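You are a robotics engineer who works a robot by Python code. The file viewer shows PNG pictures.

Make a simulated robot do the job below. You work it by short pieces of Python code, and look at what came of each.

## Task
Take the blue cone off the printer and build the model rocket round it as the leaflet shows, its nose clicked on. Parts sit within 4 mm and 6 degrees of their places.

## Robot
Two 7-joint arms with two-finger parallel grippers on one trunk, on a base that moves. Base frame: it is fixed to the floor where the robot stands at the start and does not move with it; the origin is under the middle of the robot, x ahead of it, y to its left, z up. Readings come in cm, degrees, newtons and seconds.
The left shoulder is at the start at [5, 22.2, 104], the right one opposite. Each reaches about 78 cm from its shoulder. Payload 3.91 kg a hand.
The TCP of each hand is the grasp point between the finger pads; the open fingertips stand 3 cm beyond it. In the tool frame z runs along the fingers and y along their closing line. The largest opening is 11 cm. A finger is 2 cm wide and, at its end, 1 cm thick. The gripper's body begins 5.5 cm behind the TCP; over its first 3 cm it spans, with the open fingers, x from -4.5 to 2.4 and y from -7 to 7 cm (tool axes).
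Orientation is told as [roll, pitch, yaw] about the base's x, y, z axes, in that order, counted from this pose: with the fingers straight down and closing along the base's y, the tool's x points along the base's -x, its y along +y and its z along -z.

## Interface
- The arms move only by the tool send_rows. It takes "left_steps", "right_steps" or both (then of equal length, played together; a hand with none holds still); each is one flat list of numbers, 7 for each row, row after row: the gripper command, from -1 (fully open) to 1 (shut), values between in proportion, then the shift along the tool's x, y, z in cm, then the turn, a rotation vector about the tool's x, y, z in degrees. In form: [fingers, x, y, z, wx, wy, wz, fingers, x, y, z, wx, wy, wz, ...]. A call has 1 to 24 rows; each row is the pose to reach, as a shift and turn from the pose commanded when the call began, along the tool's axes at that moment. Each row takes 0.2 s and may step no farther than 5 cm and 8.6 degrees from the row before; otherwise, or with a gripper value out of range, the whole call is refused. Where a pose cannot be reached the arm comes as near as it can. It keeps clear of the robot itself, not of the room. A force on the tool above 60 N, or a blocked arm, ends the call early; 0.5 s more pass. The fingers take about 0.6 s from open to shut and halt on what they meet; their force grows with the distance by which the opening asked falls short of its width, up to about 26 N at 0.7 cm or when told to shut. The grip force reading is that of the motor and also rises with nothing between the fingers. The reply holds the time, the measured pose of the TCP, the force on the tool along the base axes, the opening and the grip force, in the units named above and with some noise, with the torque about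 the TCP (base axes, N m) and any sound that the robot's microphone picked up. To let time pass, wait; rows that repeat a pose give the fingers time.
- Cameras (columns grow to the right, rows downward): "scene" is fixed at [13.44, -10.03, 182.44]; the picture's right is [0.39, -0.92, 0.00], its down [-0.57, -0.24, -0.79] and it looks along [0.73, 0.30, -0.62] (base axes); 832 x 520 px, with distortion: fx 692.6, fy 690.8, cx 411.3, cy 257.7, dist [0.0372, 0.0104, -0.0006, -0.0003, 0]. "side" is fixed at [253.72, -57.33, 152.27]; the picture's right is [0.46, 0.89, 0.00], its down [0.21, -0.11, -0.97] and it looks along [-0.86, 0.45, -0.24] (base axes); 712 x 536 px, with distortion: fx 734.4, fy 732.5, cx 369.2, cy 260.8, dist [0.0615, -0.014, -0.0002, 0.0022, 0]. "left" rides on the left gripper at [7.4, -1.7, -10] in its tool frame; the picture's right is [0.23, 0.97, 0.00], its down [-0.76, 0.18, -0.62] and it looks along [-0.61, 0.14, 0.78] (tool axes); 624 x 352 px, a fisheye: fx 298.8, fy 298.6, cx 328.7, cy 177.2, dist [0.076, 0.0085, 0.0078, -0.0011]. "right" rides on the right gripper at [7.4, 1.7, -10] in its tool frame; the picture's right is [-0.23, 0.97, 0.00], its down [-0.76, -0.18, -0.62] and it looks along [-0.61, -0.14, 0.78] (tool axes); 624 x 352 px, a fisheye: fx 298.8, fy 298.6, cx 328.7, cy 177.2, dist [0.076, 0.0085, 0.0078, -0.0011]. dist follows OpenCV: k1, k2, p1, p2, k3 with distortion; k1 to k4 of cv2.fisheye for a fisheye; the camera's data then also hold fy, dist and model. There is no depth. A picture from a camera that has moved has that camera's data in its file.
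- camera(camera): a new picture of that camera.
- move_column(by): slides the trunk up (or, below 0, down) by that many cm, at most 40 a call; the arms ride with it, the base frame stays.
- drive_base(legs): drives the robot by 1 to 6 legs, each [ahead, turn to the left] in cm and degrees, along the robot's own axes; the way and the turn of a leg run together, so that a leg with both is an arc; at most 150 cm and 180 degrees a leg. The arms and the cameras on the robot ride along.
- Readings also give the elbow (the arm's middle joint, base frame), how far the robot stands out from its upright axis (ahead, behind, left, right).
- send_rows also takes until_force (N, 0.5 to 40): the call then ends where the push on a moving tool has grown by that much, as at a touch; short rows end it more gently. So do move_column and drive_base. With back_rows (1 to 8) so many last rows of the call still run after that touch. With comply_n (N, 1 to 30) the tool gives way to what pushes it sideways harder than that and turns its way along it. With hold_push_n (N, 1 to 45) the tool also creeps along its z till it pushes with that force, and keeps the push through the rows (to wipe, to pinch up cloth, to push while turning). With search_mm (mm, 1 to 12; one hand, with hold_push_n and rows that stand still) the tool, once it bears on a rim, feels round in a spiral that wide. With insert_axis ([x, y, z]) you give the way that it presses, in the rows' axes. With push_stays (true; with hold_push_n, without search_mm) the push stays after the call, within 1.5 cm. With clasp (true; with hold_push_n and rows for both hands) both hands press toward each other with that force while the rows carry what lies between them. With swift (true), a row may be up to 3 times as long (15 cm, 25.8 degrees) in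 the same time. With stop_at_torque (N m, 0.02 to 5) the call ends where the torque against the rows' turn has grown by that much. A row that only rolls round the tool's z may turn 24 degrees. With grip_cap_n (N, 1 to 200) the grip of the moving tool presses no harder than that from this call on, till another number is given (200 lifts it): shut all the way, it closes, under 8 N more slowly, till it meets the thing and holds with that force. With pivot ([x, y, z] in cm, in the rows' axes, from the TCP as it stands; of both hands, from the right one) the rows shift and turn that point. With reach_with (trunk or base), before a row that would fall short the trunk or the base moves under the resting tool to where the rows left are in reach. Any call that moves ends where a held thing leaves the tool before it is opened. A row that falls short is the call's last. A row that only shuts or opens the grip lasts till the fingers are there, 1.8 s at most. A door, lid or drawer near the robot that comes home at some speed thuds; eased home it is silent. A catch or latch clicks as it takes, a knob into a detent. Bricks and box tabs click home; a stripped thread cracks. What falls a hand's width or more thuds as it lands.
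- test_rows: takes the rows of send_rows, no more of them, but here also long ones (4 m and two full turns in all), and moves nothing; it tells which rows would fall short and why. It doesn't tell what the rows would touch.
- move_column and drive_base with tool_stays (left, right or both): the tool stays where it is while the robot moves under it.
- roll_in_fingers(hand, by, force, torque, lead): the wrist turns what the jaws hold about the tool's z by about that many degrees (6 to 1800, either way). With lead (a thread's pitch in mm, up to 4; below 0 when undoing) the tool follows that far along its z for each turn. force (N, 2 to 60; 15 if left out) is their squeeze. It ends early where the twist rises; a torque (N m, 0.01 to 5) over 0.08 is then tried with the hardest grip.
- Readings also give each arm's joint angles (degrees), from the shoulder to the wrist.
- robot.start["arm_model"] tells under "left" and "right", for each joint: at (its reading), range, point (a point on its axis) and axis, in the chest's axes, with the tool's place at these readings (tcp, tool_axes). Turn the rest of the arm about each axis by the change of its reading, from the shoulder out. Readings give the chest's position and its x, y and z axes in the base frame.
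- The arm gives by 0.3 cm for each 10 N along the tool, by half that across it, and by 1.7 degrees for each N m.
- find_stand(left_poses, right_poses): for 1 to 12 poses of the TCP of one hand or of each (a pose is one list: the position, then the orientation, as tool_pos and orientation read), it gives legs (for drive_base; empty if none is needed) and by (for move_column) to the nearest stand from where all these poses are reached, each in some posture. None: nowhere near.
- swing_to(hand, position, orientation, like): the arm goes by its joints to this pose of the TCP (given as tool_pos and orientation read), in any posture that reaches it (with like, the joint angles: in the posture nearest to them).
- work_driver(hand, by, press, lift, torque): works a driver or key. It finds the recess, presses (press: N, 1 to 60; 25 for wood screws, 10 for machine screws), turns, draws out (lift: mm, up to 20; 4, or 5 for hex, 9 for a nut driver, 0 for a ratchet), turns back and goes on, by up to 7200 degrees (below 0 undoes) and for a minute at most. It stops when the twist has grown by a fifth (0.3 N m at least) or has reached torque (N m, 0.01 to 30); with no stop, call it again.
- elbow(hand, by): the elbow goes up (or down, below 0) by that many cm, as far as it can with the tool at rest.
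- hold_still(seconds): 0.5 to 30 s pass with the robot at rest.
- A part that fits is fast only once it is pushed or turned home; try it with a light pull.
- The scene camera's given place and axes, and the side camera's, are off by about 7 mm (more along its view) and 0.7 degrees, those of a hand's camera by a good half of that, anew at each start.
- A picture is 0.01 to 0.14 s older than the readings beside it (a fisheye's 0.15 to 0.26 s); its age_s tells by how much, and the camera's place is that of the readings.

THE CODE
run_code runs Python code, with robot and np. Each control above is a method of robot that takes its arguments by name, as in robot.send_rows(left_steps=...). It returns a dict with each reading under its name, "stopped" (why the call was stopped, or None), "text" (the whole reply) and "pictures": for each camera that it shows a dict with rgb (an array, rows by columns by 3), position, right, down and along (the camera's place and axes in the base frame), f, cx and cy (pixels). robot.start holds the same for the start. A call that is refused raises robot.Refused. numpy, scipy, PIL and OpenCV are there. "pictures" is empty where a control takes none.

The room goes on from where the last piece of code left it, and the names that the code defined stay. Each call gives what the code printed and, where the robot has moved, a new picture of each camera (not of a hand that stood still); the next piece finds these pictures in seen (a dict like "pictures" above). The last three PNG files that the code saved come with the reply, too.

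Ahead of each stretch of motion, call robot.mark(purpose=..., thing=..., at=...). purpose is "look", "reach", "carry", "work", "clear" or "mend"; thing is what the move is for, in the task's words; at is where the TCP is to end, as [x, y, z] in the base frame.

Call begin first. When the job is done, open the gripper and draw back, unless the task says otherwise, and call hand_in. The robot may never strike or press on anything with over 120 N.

Request:
begin()

```text
The code runs in /workdir/runs/start0.
t: 0.0
left_tool_pos: [38.5, 36.02, 116.56]
left_orientation: [0.0, 0.0, 0.2]
left_wrist_force: [-0.3, 0.5, -0.1]
left_torque: [0.02, -0.04, -0.01]
left_opening: 10.99
left_grip_force: 0.0
left_joint angles: [-14.6, 136.2, 34.8, 78.3, 133.1, -108.3, 16.2]
left_elbow: [12.37, 42.12, 125.27]
right_tool_pos: [27.76, -2.83, 119.94]
right_orientation: [0.1, 0.0, 0.0]
right_wrist_force: [-0.5, 0.1, -1.2]
right_torque: [-0.02, 0.0, 0.0]
right_opening: 11.0
right_grip_force: 0.1
right_joint angles: [135.8, 15.1, -74.8, 84.6, -43.6, 115.2, -93.1]
right_elbow: [24.81, -28.14, 125.32]
trunk travel left (down, up): [-28.2, 20.0]
robot x, y, heading: [-0.45, -0.2, -0.0]
stands out: [43.0, 29.3, 49.1, 34.7]
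chest position: [-0.05, -0.01, 103.98]
chest axes: [[1.0, 0.0, 0.0], [0.0, 1.0, 0.0], [0.0, 0.0, 1.0]]
at 0 s; pictures: scene, right, left, side
```

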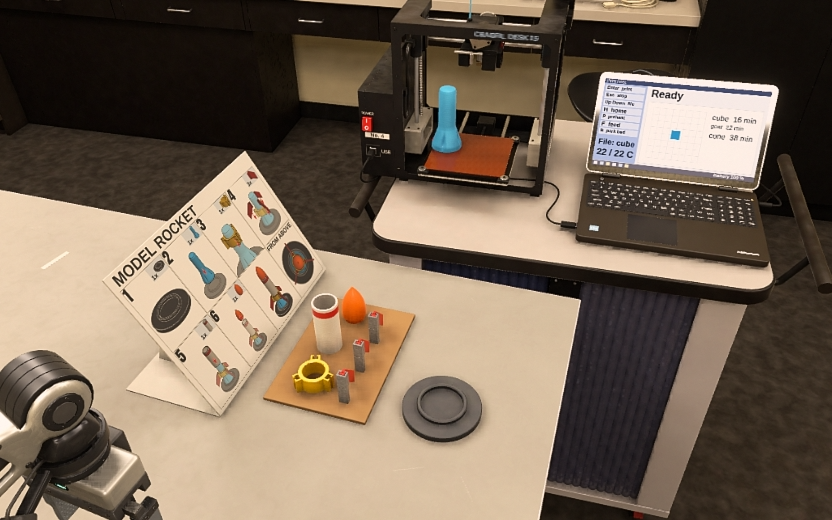

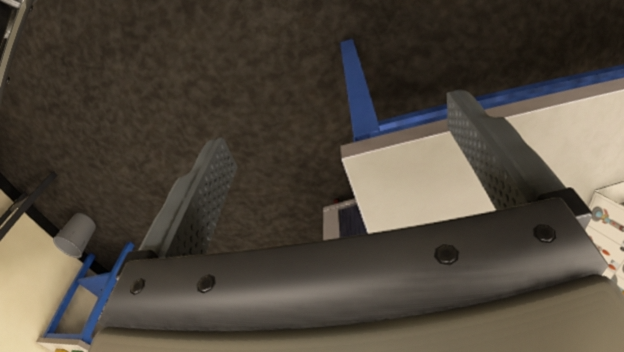

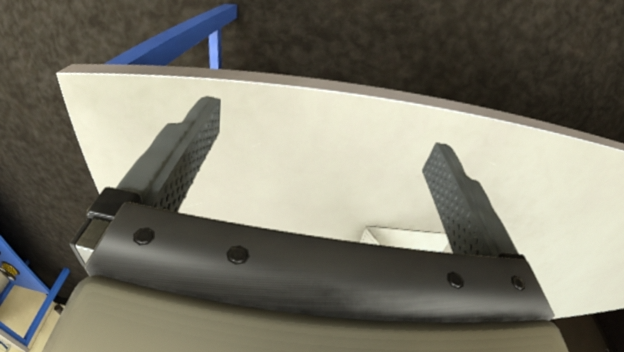

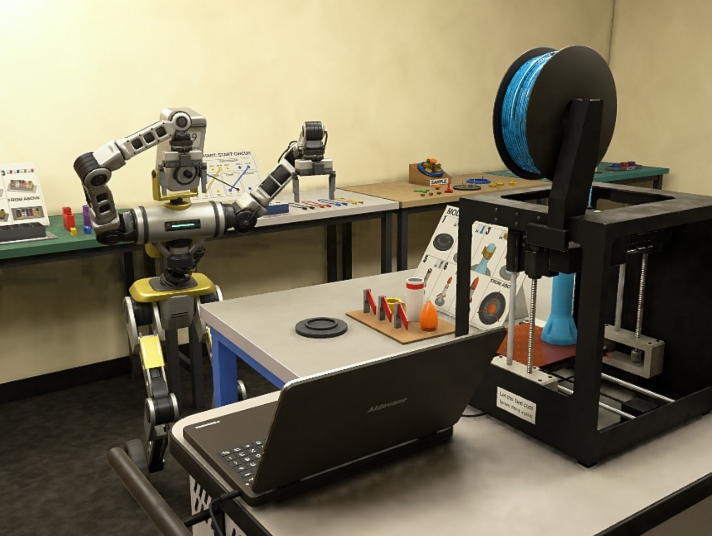

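```python
from PIL import Image
import cv2, os
print(os.getcwd())
S=robot.start
print(S.keys())
P=S['pictures']
for k,v in P.items():
    print(k,{a:(b if a!='rgb' else b.shape) for a,b in v.items()})
def crop(img,box,s,name):
    im=Image.fromarray(img).crop(box); im=im.resize((int(im.width*s),int(im.height*s)),Image.LANCZOS); im.save(name)
crop(P['scene']['rgb'],(95,140,335,420),4.5,'a.png')
crop(P['scene']['rgb'],(255,270,495,450),5.5,'b.png')
crop(P['side']['rgb'],(280,190,620,400),4,'c.png')
print(S['arm_model'])
```

```text
/workdir/runs/start0
dict_keys(['stopped', 'text', 't', 'left_tool_pos', 'left_orientation', 'left_wrist_force', 'left_torque', 'left_opening', 'left_grip_force', 'left_joint angles', 'left_elbow', 'right_tool_pos', 'right_orientation', 'right_wrist_force', 'right_torque', 'right_opening', 'right_grip_force', 'right_joint angles', 'right_elbow', 'trunk travel left (down, up)', 'robot x, y, heading', 'stands out', 'chest position', 'chest axes', 'pictures', 'arm_model'])
scene {'position': array([ 13.44, -10.03, 182.44]), 'right': array([ 0.3852, -0.9228,  0.    ]), 'down': array([-0.5678, -0.237 , -0.7883]), 'along': array([ 0.7275,  0.3037, -0.6153]), 'f': 692.6, 'cx': 411.3, 'cy': 257.7, 'fy': 690.8, 'dist': array([ 0.0372,  0.0104, -0.0006, -0.0003,  0.    ]), 'model': 'radial', 'age_s': 0.114, 'rgb': (520, 832, 3)}
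right {'position': array([ 20.41,  -1.01, 130.  ]), 'right': array([0.2273, 0.9739, 0.0021]), 'down': array([ 0.7619, -0.1792,  0.6224]), 'along': array([ 0.6066, -0.1398, -0.7827]), 'f': 298.8, 'cx': 328.7, 'cy': 177.2, 'fy': 298.6, 'dist': array([ 0.076 ,  0.0085,  0.0078, -0.0011]), 'model': 'fisheye', 'age_s': 0.239, 'rgb': (352, 624, 3)}
left {'position': array([ 31.11,  34.14, 126.55]), 'right': array([-2.284e-01,  9.735e-01,  1.000e-04]), 'down': array([0.7605, 0.1783, 0.6245]), 'along': array([ 0.6079,  0.1427, -0.7811]), 'f': 298.8, 'cx': 328.7, 'cy': 177.2, 'fy': 298.6, 'dist': array([ 0.076 ,  0.0085,  0.0078, -0.0011]), 'model': 'fisheye', 'age_s': 0.206, 'rgb': (352, 624, 3)}
side {'position': array([253.72, -57.33, 152.27]), 'right': array([0.4592, 0.8883, 0.    ]), 'down': array([ 0.215 , -0.1111, -0.9703]), 'along': array([-0.8619,  0.4455, -0.242 ]), 'f': 734.4, 'cx': 369.2, 'cy': 260.8, 'fy': 732.5, 'dist': array([ 0.0615, -0.014 , -0.0002,  0.0022,  0.    ]), 'model': 'radial', 'age_s': 0.106, 'rgb': (536, 712, 3)}
{'left': {'at': [-14.6, 136.21, 34.84, 78.3, 133.06, -108.26, 16.18], 'range': [[-66.0, 170.0], [-23.0, 147.0], [-147.0, 147.0], [2.0, 144.0], [-164.0, 164.0], [-115.0, 115.0], [-172.0, 172.0]], 'point': [[5.0, 15.78, 0.0], [5.0, 22.22, 0.0], [6.62, 28.4, 6.24], [12.2, 41.99, 21.14], [20.6, 41.09, 25.33], [38.47, 35.93, 31.47], [38.47, 35.93, 25.97]], 'axis': [[0.0, -1.0, 0.0], [0.9677, 0.0, -0.252], [-0.1819, -0.692, -0.6986], [0.4096, 0.5925, -0.6936], [-0.9122, 0.2634, -0.3137], [-0.2774, -0.9608, -0.0001], [-0.0005, 0.0, 1.0]], 'slides': [False, False, False, False, False, False, False], 'tcp': [38.48, 35.93, 12.47], 'tool_axes': [[-1.0, -0.0013, -0.0005], [-0.0013, 1.0, 0.0], [0.0005, 0.0, -1.0]]}, 'right': {'at': [135.82, 15.05, -74.76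, 84.6, -43.57, 115.16, -93.09], 'range': [[-66.0, 170.0], [-23.0, 147.0], [-147.0, 147.0], [2.0, 144.0], [-164.0, 164.0], [-115.0, 115.0], [-172.0, 172.0]], 'point': [[5.0, -15.78, 0.0], [5.0, -22.22, 0.0], [11.01, -24.54, 6.18], [25.0, -28.09, 21.34], [26.8, -20.46, 26.58], [27.77, -2.77, 34.93], [27.77, -2.76, 29.43]], 'axis': [[0.0, -1.0, 0.0], [0.7172, 0.0, -0.6969], [0.673, -0.2597, 0.6926], [-0.7395, -0.2539, 0.6234], [0.0495, 0.9031, 0.4265], [-0.9985, 0.0547, 0.0], [0.0001, 0.0014, -1.0]], 'slides': [False, False, False, False, False, False, False], 'tcp': [27.77, -2.74, 15.93], 'tool_axes': [[-1.0, 0.0008, -0.0001], [0.0008, 1.0, 0.0014], [0.0001, 0.0014, -1.0]]}}
at 0 s; pictures: a.png, b.png, c.png
```

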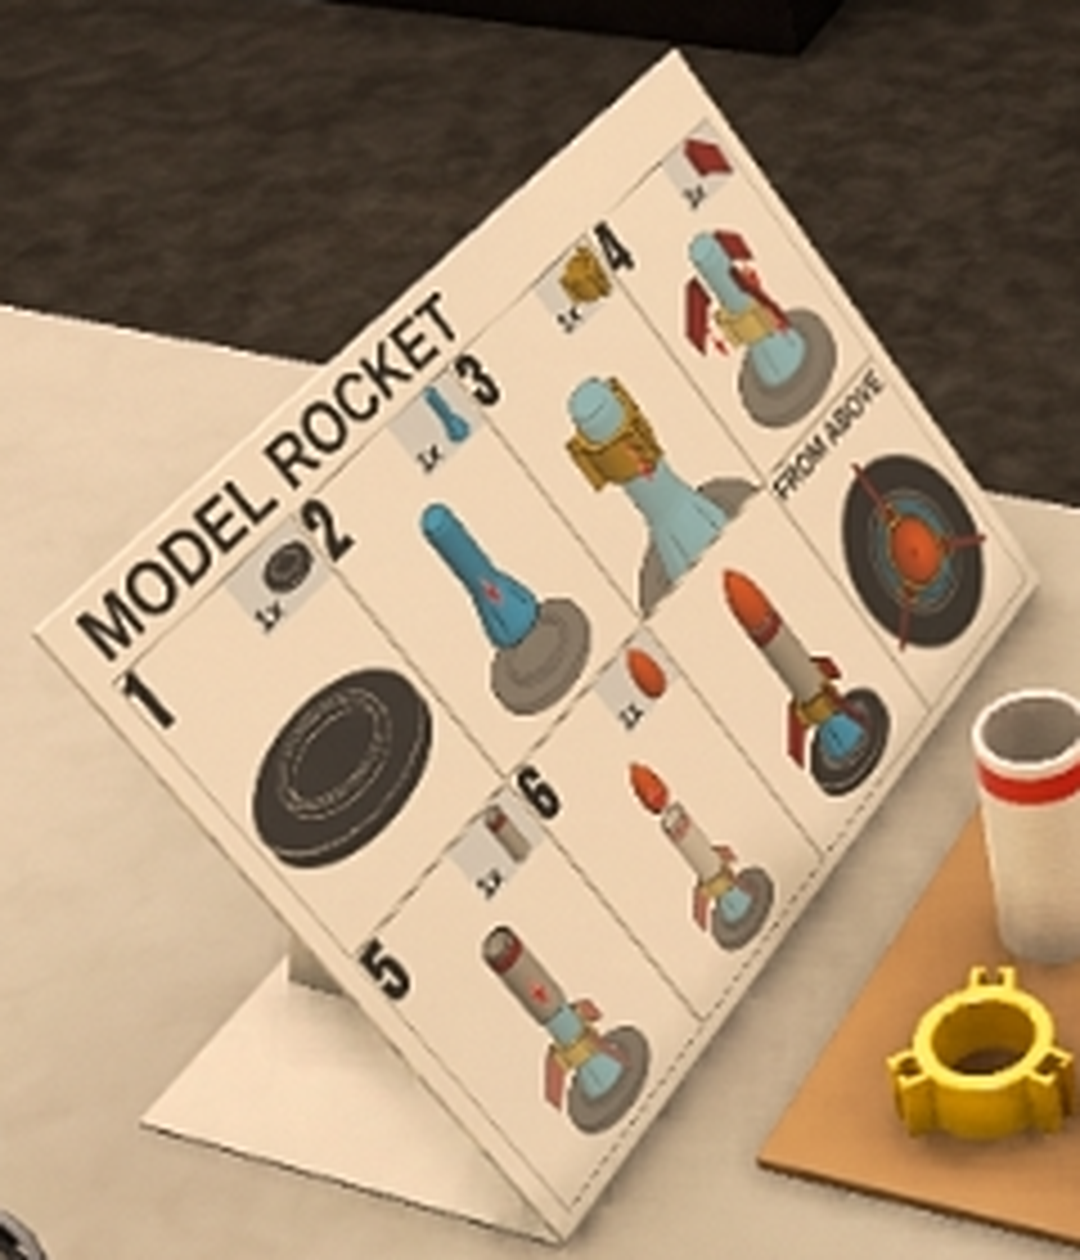

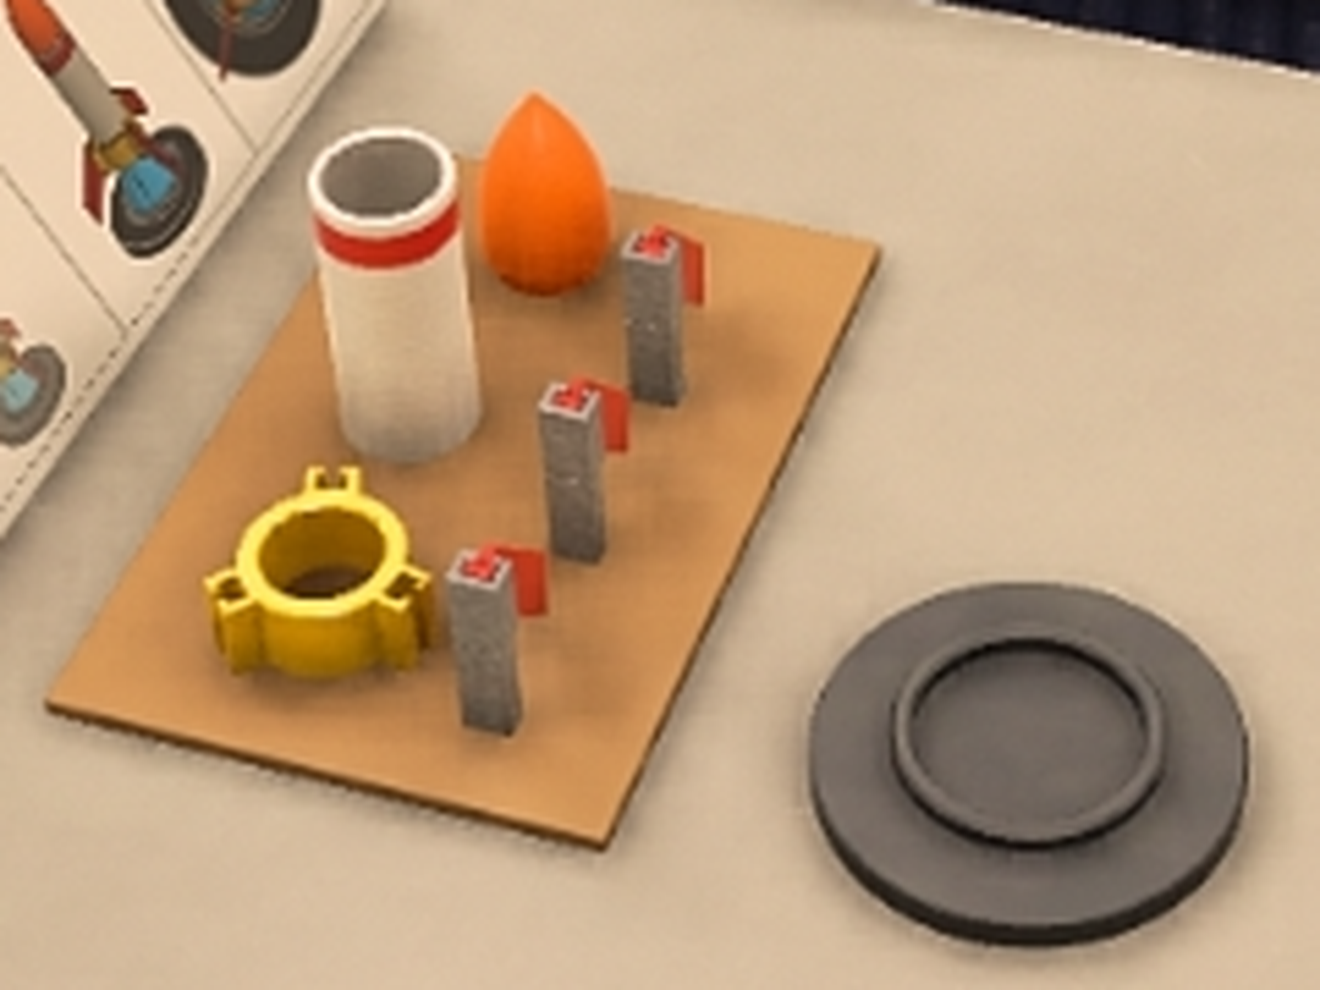

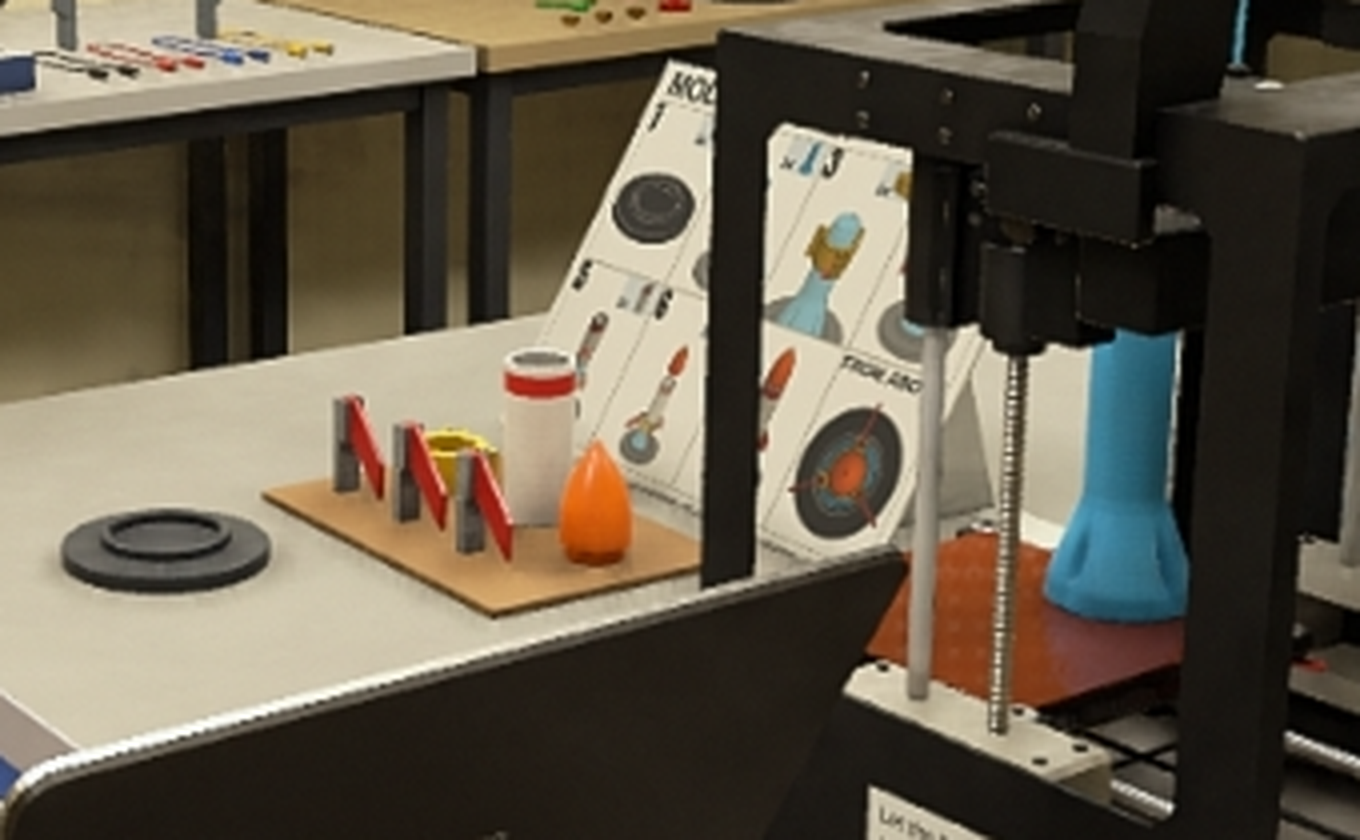

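```python
def avg(cam,n=8):
    L=[]
    for i in range(n):
        r=robot.camera(camera=cam)
        L.append(r['pictures'][cam]['rgb'].astype(float))
    p=dict(r['pictures'][cam]); p['rgb']=np.clip(np.mean(L,0),0,255).astype(np.uint8)
    return p
sc0=avg('scene'); sd0=avg('side')
src=np.float32([[95+35/4.5,140+630/4.5],[95+677/4.5,140+48/4.5],[95+1040/4.5,140+580/4.5],[95+562/4.5,140+1243/4.5]])-0.5
dst=np.float32([[0,0],[1500,0],[1500,1100],[0,1100]])
H=cv2.getPerspectiveTransform(src,dst)
w=cv2.warpPerspective(sc0['rgb'],H,(1500,1100),flags=cv2.INTER_CUBIC)
Image.fromarray(w).save('a.png')
crop(sc0['rgb'],(340,0,600,230),5,'b.png')
crop(sd0['rgb'],(440,160,712,480),4,'c.png')
```

```text
at 0 s; pictures: a.png, b.png, c.png
```

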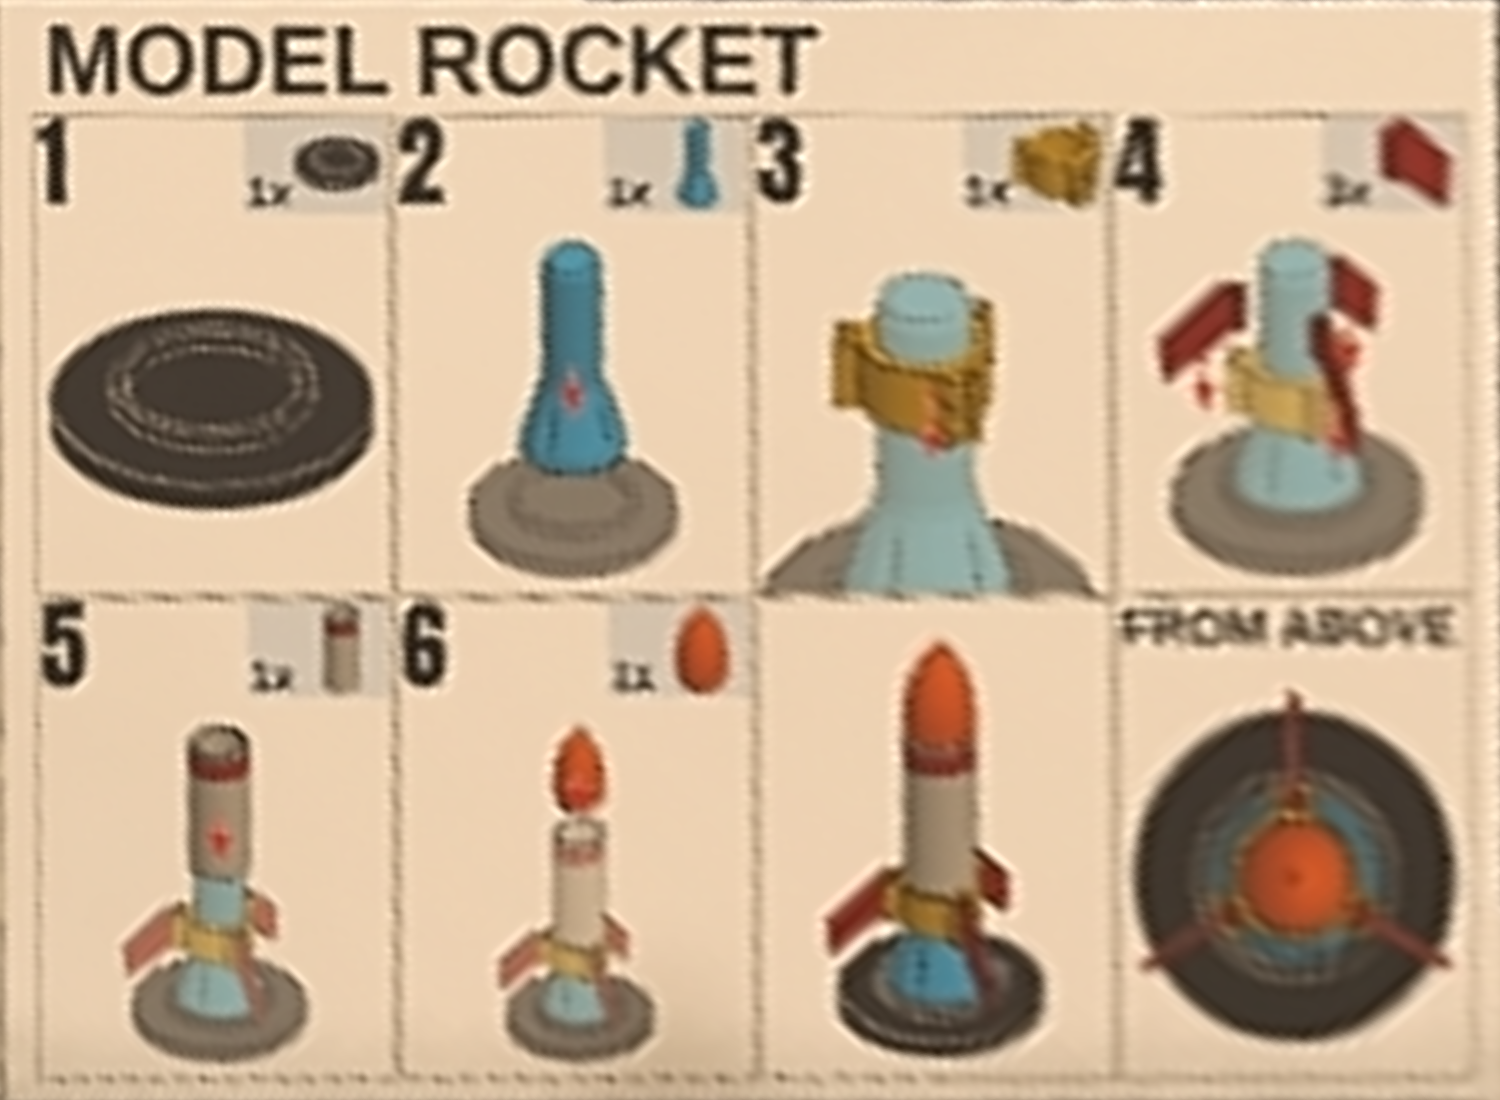

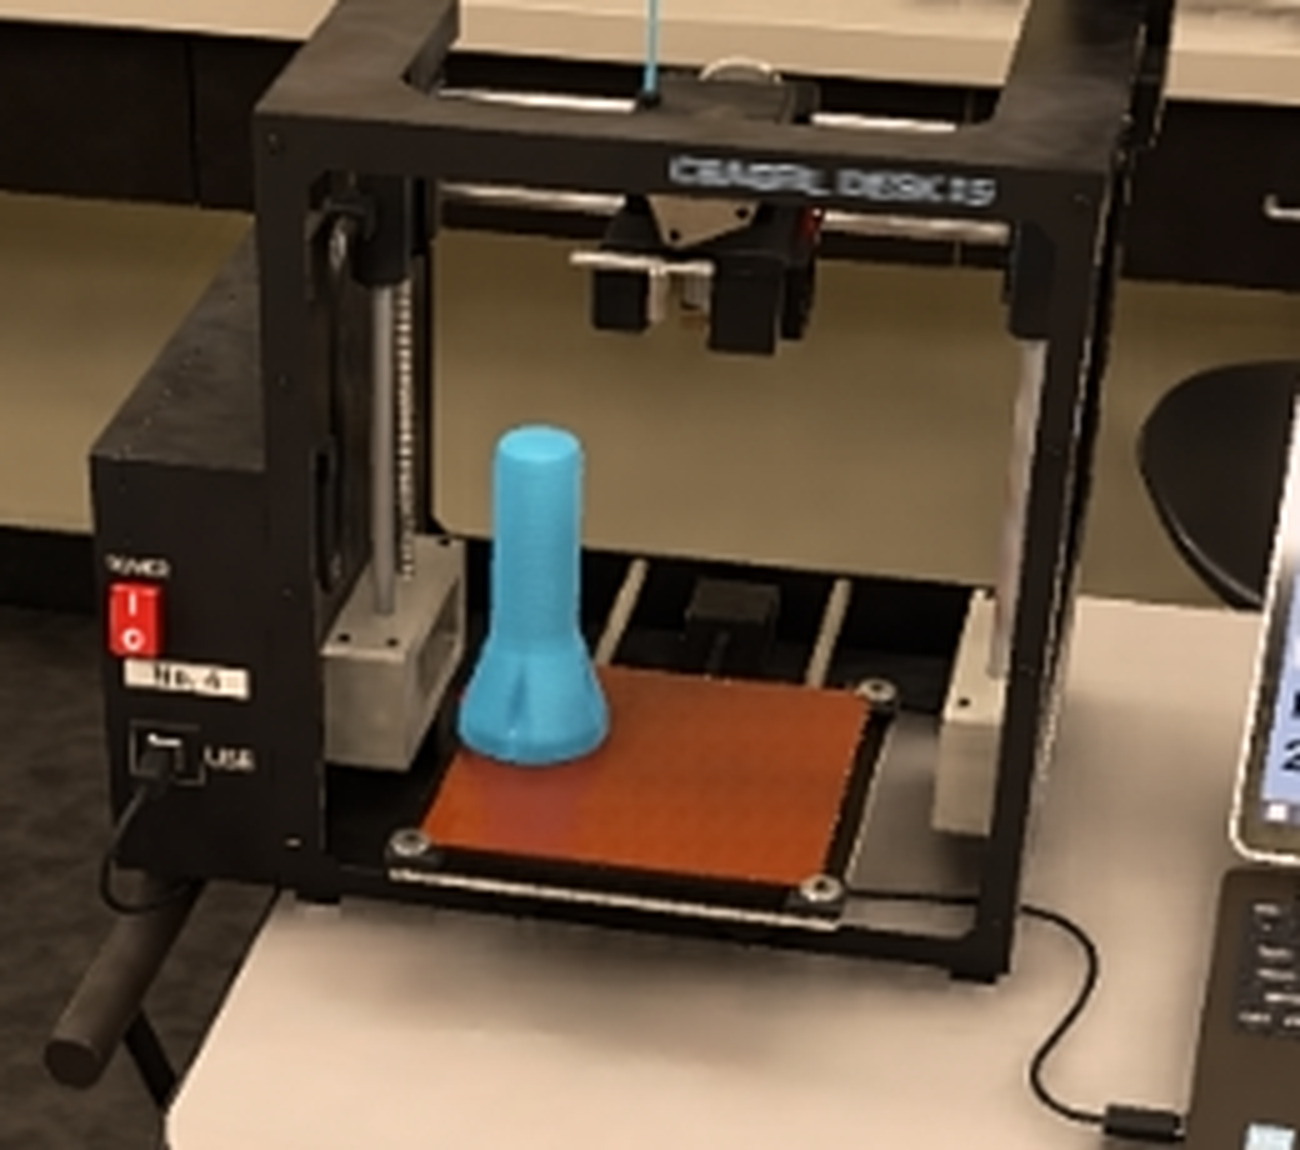

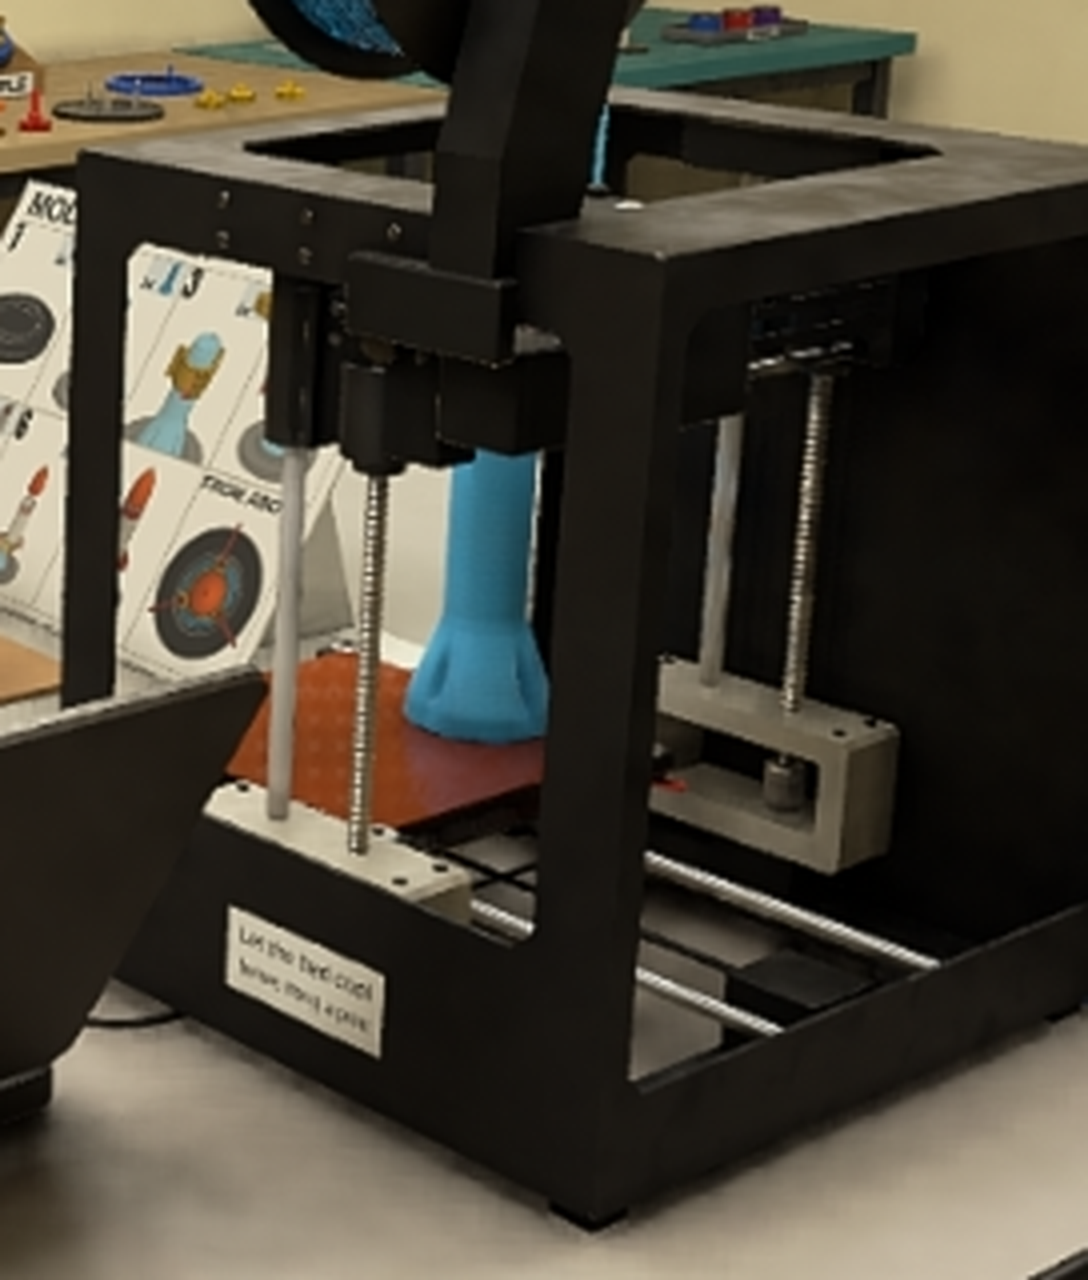

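```python
from scipy.spatial.transform import Rotation as Rot
from scipy.optimize import least_squares
def Kof(p): return np.array([[p['f'],0,p['cx']],[0,p['fy'],p['cy']],[0,0,1.]])
def Rof(p):
    M=np.array([p['right'],p['down'],p['along']],float); u,_,vt=np.linalg.svd(M); return u@vt
def ray(p,uv):
    pt=np.array(uv,float).reshape(1,1,2)
    if p['model']=='fisheye': n=cv2.fisheye.undistortPoints(pt,Kof(p),np.array(p['dist'],float))
    else: n=cv2.undistortPoints(pt,Kof(p),np.array(p['dist'],float))
    d=Rof(p).T@np.array([*n.ravel(),1.]); return np.array(p['position'],float),d/np.linalg.norm(d)
def proj(p,X):
    X=np.atleast_2d(np.array(X,float)); c=(X-p['position'])@Rof(p).T
    if p['model']=='fisheye':
        r=np.hypot(c[:,0],c[:,1]); th=np.arctan2(r,c[:,2]); k=p['dist']
        td=th*(1+k[0]*th**2+k[1]*th**4+k[2]*th**6+k[3]*th**8); s=td/np.maximum(r,1e-9)
        return np.c_[p['f']*c[:,0]*s+p['cx'],p['fy']*c[:,1]*s+p['cy']]
    return cv2.projectPoints(c.reshape(-1,1,3),np.zeros(3),np.zeros(3),Kof(p),np.array(p['dist'],float))[0].reshape(-1,2)
def onz(p,uv,z):
    o,d=ray(p,uv); return o+d*(z-o[2])/d[2]
def tri(*obs):
    A=np.zeros((3,3));b=np.zeros(3);R=[]
    for p,uv in obs:
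        o,d=ray(p,uv);M=np.eye(3)-np.outer(d,d);A+=M;b+=M@o;R.append((o,M))
    X=np.linalg.solve(A,b); return X,[round(float(np.linalg.norm(M@(X-o))),2) for o,M in R]
np.set_printoptions(precision=2,suppress=True,linewidth=150)
def c2(box,s,x,y): return (box[0]+x/s-0.5,box[1]+y/s-0.5)
B=lambda x,y:c2((255,270),5.5,x,y); C=lambda x,y:c2((280,190),4,x,y)
B2=lambda x,y:c2((340,0),5,x,y); C2=lambda x,y:c2((440,160),4,x,y)
A1=lambda x,y:c2((95,140),4.5,x,y)
pts={'nose tip':(B(535,92),C(597,440)),'tube top':(B(383,176),C(540,358)),
'board near right':(B(606,845),C(262,494)),'board far right':(B(880,245),C(495,612)),
'pad ring top':(B(1028,733),C(166,530)),'post1 top':(B(478,567),C(345,400)),'post2':(B(570,398),C(405,425)),'post3':(B(651,244),C(468,454)),
'leaflet TL':(A1(35,630),C(670,60)),
'printer top front right':(B2(1115,172),C2(80,152)),
'table corner near right':((541,519),(200,305)),
'collar top':(B(324,548),C(455,440)),
'bed FL screw':(B2(408,842),C2(345,645)),
}
for k,(a,b) in pts.items(): print(k,*tri((sc0,a),(sd0,b)))
```

```text
nose tip [101.3   38.72  97.44] [0.2, 0.2]
tube top [ 92.48  39.64 100.55] [0.14, 0.14]
board near right [78.97 25.63 89.24] [0.16, 0.16]
board far right [106.82  28.14  89.38] [0.18, 0.18]
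pad ring top [86.86 14.97 90.65] [0.15, 0.15]
post1 top [81.84 30.82 96.22] [0.4, 0.4]
post2 [89.31 31.43 96.32] [0.36, 0.36]
post3 [96.76 32.07 96.32] [0.42, 0.42]
leaflet TL [ 70.06  63.96 115.2 ] [0.02, 0.02]
printer top front right [149.43  14.34 132.58] [0.44, 0.44]
table corner near right [69.06 -8.87 94.48] [3.04, 3.04]
collar top [83.86 37.91 92.63] [0.06, 0.06]
bed FL screw [138.25  39.53 102.82] [0.3, 0.3]
at 0 s; pictures: none, as the robot has not moved
```

```python
zt=89.0
for k,uv in {'table far right':(580,299),'table right edge':(541,519),'table far edge':(0,189),'far edge2':(340,254)}.items(): print(k,onz(sc0,uv,zt))
for k,uv in {'table corner nr':(200,305),'edge':(290,378),'edge2':(400,272)}.items(): print(k,onz(sd0,uv,zt))
Lp=P['left'];Rp=P['right']
print('corner L cam',onz(Lp,(57,73),zt),onz(Lp,(624,150),zt),'R cam',onz(Rp,(342,158),zt),onz(Rp,(623,90),zt))
pts={'cone neck':(B2(535,645),C2(487,622)),'cone base':(B2(534,722),C2(480,715)),
'printer foot FR':(B2(990,982),None),
}
for k,(a,b) in pts.items():
    if b: print(k,*tri((sc0,a),(sd0,b)))
for k,uv in {'bed FL':B2(420,838),'bed FR':B2(820,885),'bed BR':B2(870,695),'bed BL~':B2(500,660),'conebase L':B2(458,722),'conebase R':B2(610,722),'cone front':B2(534,765)}.items(): print(k,onz(sc0,uv,102.3))
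for k,uv in {'top FL':B2(255,112),'top FR':B2(1115,172)}.items(): print(k,onz(sc0,uv,132.6))
for k,uv in {'top FR':C2(80,152),'top BR':C2(665,258),'top FL':C2(590,90)}.items(): print(k,onz(sd0,uv,132.6))
# foot
o,d=ray(sc0,B2(1005,980)); 
for z in (88,90,92,94,96,98): print(z,onz(sc0,B2(1005,980),z),onz(sd0,C2(595,1230),z),onz(sc0,B2(295,900),z))
```

```text
table far right [124.5   -0.83  89.  ]
table right edge [73.47 -5.64 89.  ]
table far edge [110.25 140.46  89.  ]
far edge2 [119.08  51.12  89.  ]
table corner nr [52.69 -7.93 89.  ]
edge [113.94  -4.4   89.  ]
edge2 [46.94 61.18 89.  ]
corner L cam [49.81 -4.68 89.  ] [40.54 95.61 89.  ] R cam [48.7  -5.24 89.  ] [44.68 48.42 89.  ]
cone neck [149.92  38.13 107.52] [0.02, 0.02]
cone base [150.25  38.   103.11] [0.31, 0.31]
bed FL [140.02  39.82 102.3 ]
bed FR [143.04  21.98 102.3 ]
bed BR [160.83  24.83 102.3 ]
bed BL~ [157.35  42.55 102.3 ]
conebase L [150.73  42.17 102.3 ]
conebase R [153.51  35.49 102.3 ]
cone front [148.25  37.39 102.3 ]
top FL [143.76  49.01 132.6 ]
top FR [150.46  14.74 132.6 ]
top FR [151.33  12.75 132.6 ]
top BR [179.98  17.31 132.6 ]
top FL [147.15  44.83 132.6 ]
88 [160.93  16.53  88.  ] [170.06  27.54  88.  ] [154.28  52.35  88.  ]
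90 [157.8   15.96  90.  ] [172.67  24.9   90.  ] [151.3   51.03  90.  ]
92 [154.68  15.4   92.  ] [175.27  22.26  92.  ] [148.32  49.71  92.  ]
94 [151.56  14.84  94.  ] [177.87  19.62  94.  ] [145.33  48.39  94.  ]
96 [148.43  14.28  96.  ] [180.48  16.97  96.  ] [142.35  47.07  96.  ]
98 [145.31  13.71  98.  ] [183.08  14.33  98.  ] [139.37  45.75  98.  ]
at 0 s; pictures: none, as the robot has not moved
```

```python
def atxy(p,uv,xy):
    o,d=ray(p,uv); t=((np.array(xy)-o[:2])@d[:2])/(d[:2]@d[:2]); return o+d*t
print('cone top',atxy(sc0,B2(538,445),(150.3,38.1)),'neck w',np.linalg.norm(atxy(sc0,B2(492,560),(150.3,38.1))-atxy(sc0,B2(580,560),(150.3,38.1))),
 'base w',np.linalg.norm(atxy(sc0,B2(458,722),(150.3,38.1))-atxy(sc0,B2(610,722),(150.3,38.1))))
def w(p,a,b,z): return np.linalg.norm(onz(p,a,z)-onz(p,b,z))
print('pad',w(sc0,B(810,750),B(1250,750),90.2),'ring out',w(sc0,B(892,733),B(1165,733),90.7),'in',w(sc0,B(910,733),B(1148,733),90.7))
print('tube',w(sc0,B(310,178),B(458,178),100.5),w(sc0,B(321,178),B(445,178),100.5))
print('collar',w(sc0,B(238,548),B(410,548),92.6),w(sc0,B(258,548),B(388,548),92.6))
for uv in (B(333,470),B(218,592),B(415,588)): 
    q=onz(sc0,uv,92.6)-onz(sc0,B(324,548),92.6); print('lug',q,np.hypot(*q[:2]),np.degrees(np.arctan2(q[1],q[0])))
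for a,b in ((B(546,612),C(384,500)),(B(628,450),C(446,528)),(B(704,302),C(512,560)),(B(543,553),C(383,465)),(B(627,392),C(445,493)),(B(702,243),C(512,522))): print('fin tip',*tri((sc0,a),(sd0,b)))
for k,uv in {'cart FL':(376,237),'cart F':(560,262),'cart FR':(765,288),'laptop FL':(577,238),'laptop FR':(768,264)}.items(): print(k,onz(sc0,uv,95))
for k,uv in {'cart FR':(175,428),'handle':(113,455)}.items(): print(k,onz(sd0,uv,95))
print('handle',tri((sc0,(822,287)),(sd0,(113,455))))
print('laptop top',tri((sc0,(778,88)),(sd0,(284,384))),tri((sc0,(603,72)),(sd0,(505,329))))
for k,uv in {'cart leg':(650,514),'cart bottom':(548,490)}.items(): print(k,onz(sc0,uv,15))
crop(sd0['rgb'],(50,90,350,500),3,'a.png')
R0=np.diag([-1.,1,-1])
def R_of(o): return Rot.from_euler('xyz',o,degrees=True).as_matrix()@R0
def o_of(R): return Rot.from_matrix(R@R0.T).as_euler('xyz',degrees=True)
def Rgrip(yaw,tilt,camtop=True):
    # fingers point along heading yaw, tilt degrees from straight down
    y,t=np.radians([yaw,tilt]); z=np.array([np.cos(y)*np.sin(t),np.sin(y)*np.sin(t),-np.cos(t)])
    x=np.array([np.cos(y)*np.cos(t),np.sin(y)*np.cos(t),np.sin(t)])*(1 if camtop else -1)
    return np.c_[x,np.cross(z,x),z]
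print(robot.find_stand(right_poses=[[150.3,38.1,112,*o_of(Rgrip(45,75))],[86.9,15,100,*o_of(Rgrip(120,75))],[84,38,93,*o_of(Rgrip(120,45))]]))
```

```text
cone top [150.18  38.43 117.2 ] neck w 3.994540669191287 base w 7.124512812855416
pad 13.564653431263197 ring out 8.409389375349216 in 7.331325339753611
tube 4.773042993681449 3.9990223711686745
collar 5.4483790603801765 4.117959257077987
lug [3.11 1.4  0.  ] 3.412864243640949 24.200703496265096
lug [-2.9   2.15  0.  ] 3.615602826150934 143.44203822971616
lug [-0.4  -3.46  0.  ] 3.4838147210125694 -96.51844616117492
fin tip [86.14 31.27 90.  ] [0.06, 0.06]
fin tip [93.57 31.92 90.12] [0.03, 0.03]
fin tip [101.07  32.54  90.15] [0.03, 0.03]
fin tip [86.24 31.22 92.57] [0.15, 0.15]
fin tip [93.7  31.84 92.65] [0.13, 0.13]
fin tip [101.17  32.53  92.78] [0.12, 0.12]
cart FL [120.56  42.85  95.  ]
cart F [127.15   4.68  95.  ]
cart FR [134.25 -33.36  95.  ]
laptop FL [136.68   3.25  95.  ]
laptop FR [142.48 -33.78  95.  ]
cart FR [137.99 -34.21  95.  ]
handle [142.57 -44.77  95.  ]
handle (array([140.42, -44.11,  93.81]), [0.41, 0.41])
laptop top (array([177.31, -28.9 , 117.12]), [0.27, 0.27]) (array([172.02,   7.78, 116.82]), [0.6, 0.6])
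cart leg [133.72 -28.28  15.  ]
cart bottom [130.23  -1.81  15.  ]
{'stopped': None, 'text': 'legs: None\nby: None', 'legs': None, 'by': None, 'pictures': {}}
at 0 s; pictures: scene, side, a.png
```

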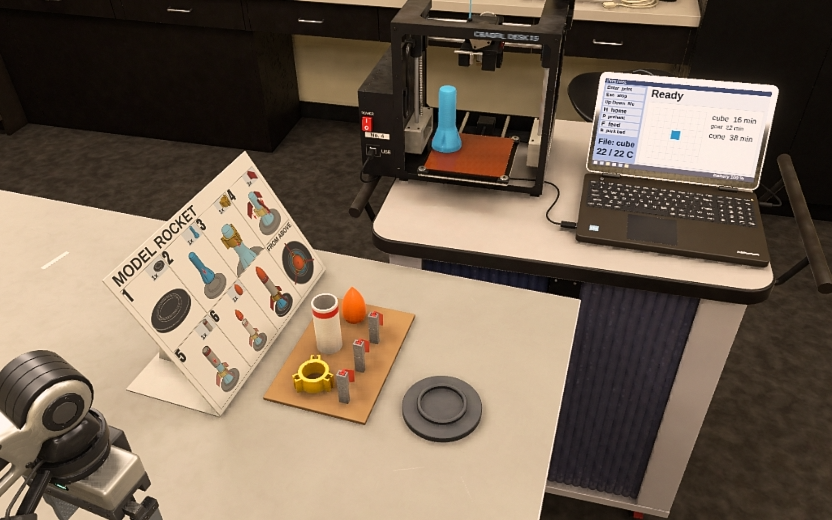

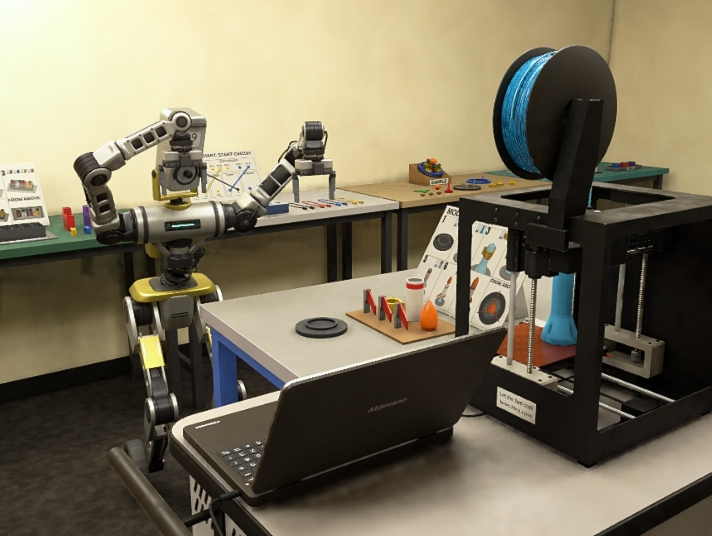

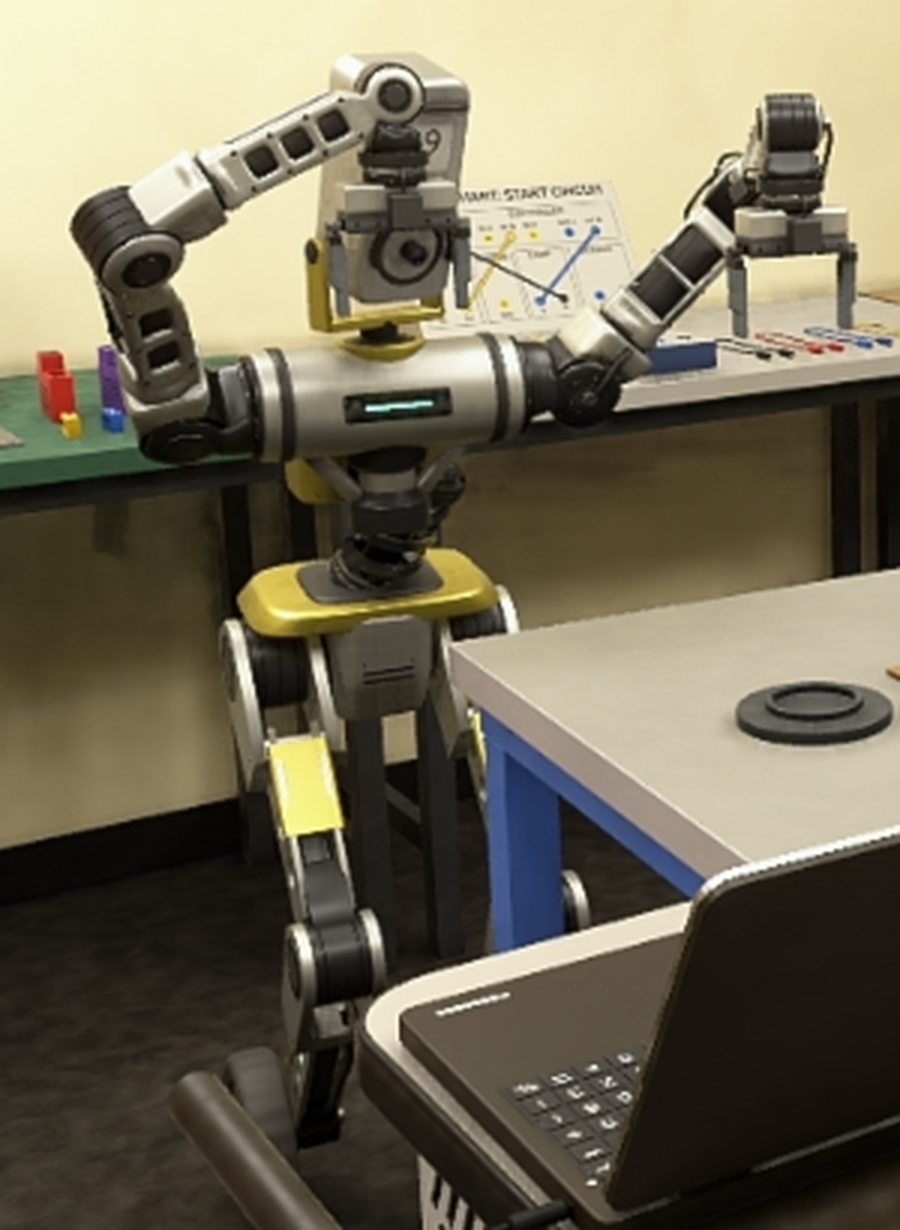

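```python
def ony(p,uv,y):
    o,d=ray(p,uv); return o+d*(y-o[1])/d[1]
D=lambda x,y:c2((50,90),3,x,y)
for k,uv in {'knee':D(335,955),'hip':D(270,665),'wheel':D(255,1110),'plate FR':D(310,625),'plate back R':D(240,600)}.items(): print(k,[ony(sd0,uv,y) for y in (-12,-15,-18)])
for k,uv in {'plate FL':D(495,595),'knee L':D(575,900)}.items(): print(k,[ony(sd0,uv,y) for y in (12,15,18)])
print('leg foot',tri((Lp,(235,10)),(Rp,(347,42))), onz(Lp,(235,10),0),onz(Rp,(347,42),0))
print([ (onz(Lp,(214,32),z),onz(Lp,(215,66),z)) for z in (10,15,20)])
for x in (95,105,115,125):
    print(x,robot.find_stand(right_poses=[[x,10,100,*o_of(Rgrip(0,45))]])['text'])
print(robot.find_stand(right_poses=[[150.3,38.1,112,*o_of(Rgrip(45,75))]])['text'])
crop(sc0['rgb'],(0,330,200,520),5,'a.png'); crop(sd0['rgb'],(270,110,360,215),10,'b.png'); crop(sd0['rgb'],(140,100,230,210),10,'c.png')
```

```text
knee [array([  5.13, -12.  ,  38.08]), array([ 21.58, -15.  ,  45.64]), array([ 38.03, -18.  ,  53.2 ])]
hip [array([-24.76, -12.  ,  65.53]), array([ -6.33, -15.  ,  71.27]), array([ 12.1 , -18.  ,  77.01])]
wheel [array([-67.86, -12.  , -18.03]), array([-46.58, -15.  ,  -6.76]), array([-25.29, -18.  ,   4.51])]
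plate FR [array([  4.19, -12.  ,  78.65]), array([ 20.7 , -15.  ,  83.52]), array([ 37.22, -18.  ,  88.39])]
plate back R [array([-44.37, -12.  ,  69.08]), array([-24.64, -15.  ,  74.58]), array([ -4.91, -18.  ,  80.09])]
plate FL [array([-5.16, 12.  , 76.63]), array([-16.37,  15.  ,  73.35]), array([-27.57,  18.  ,  70.08])]
knee L [array([22.86, 12.  , 47.07]), array([12.87, 15.  , 42.52]), array([ 2.88, 18.  , 37.96])]
leg foot (array([53.52, -0.14, -4.15]), [1.23, 1.23]) [53.99  0.64  0.  ] [51.3   0.06  0.  ]
[(array([61.87, -4.23, 10.  ]), array([75.86, -2.96, 10.  ])), (array([60.55, -2.58, 15.  ]), array([73.94, -1.37, 15.  ])), (array([59.23, -0.93, 20.  ]), array([72.02,  0.22, 20.  ]))]
95 legs: [[0.0, 45.0], [42.43, 0.0], [0.0, -45.0]]
by: 10.0
105 legs: [[0.0, 33.7], [27.04, 0.0], [0.0, 26.3]]
by: 10.0
115 legs: [[0.0, -32.0], [70.75, 0.0], [0.0, 122.0]]
by: 10.0
125 legs: [[0.0, -26.6], [83.85, 0.0], [0.0, 116.6]]
by: 0.0
legs: [[0.0, -17.1], [102.01, 0.0], [0.0, 107.1]]
by: 10.0
at 0 s; pictures: scene, side, a.png, b.png, c.png
```

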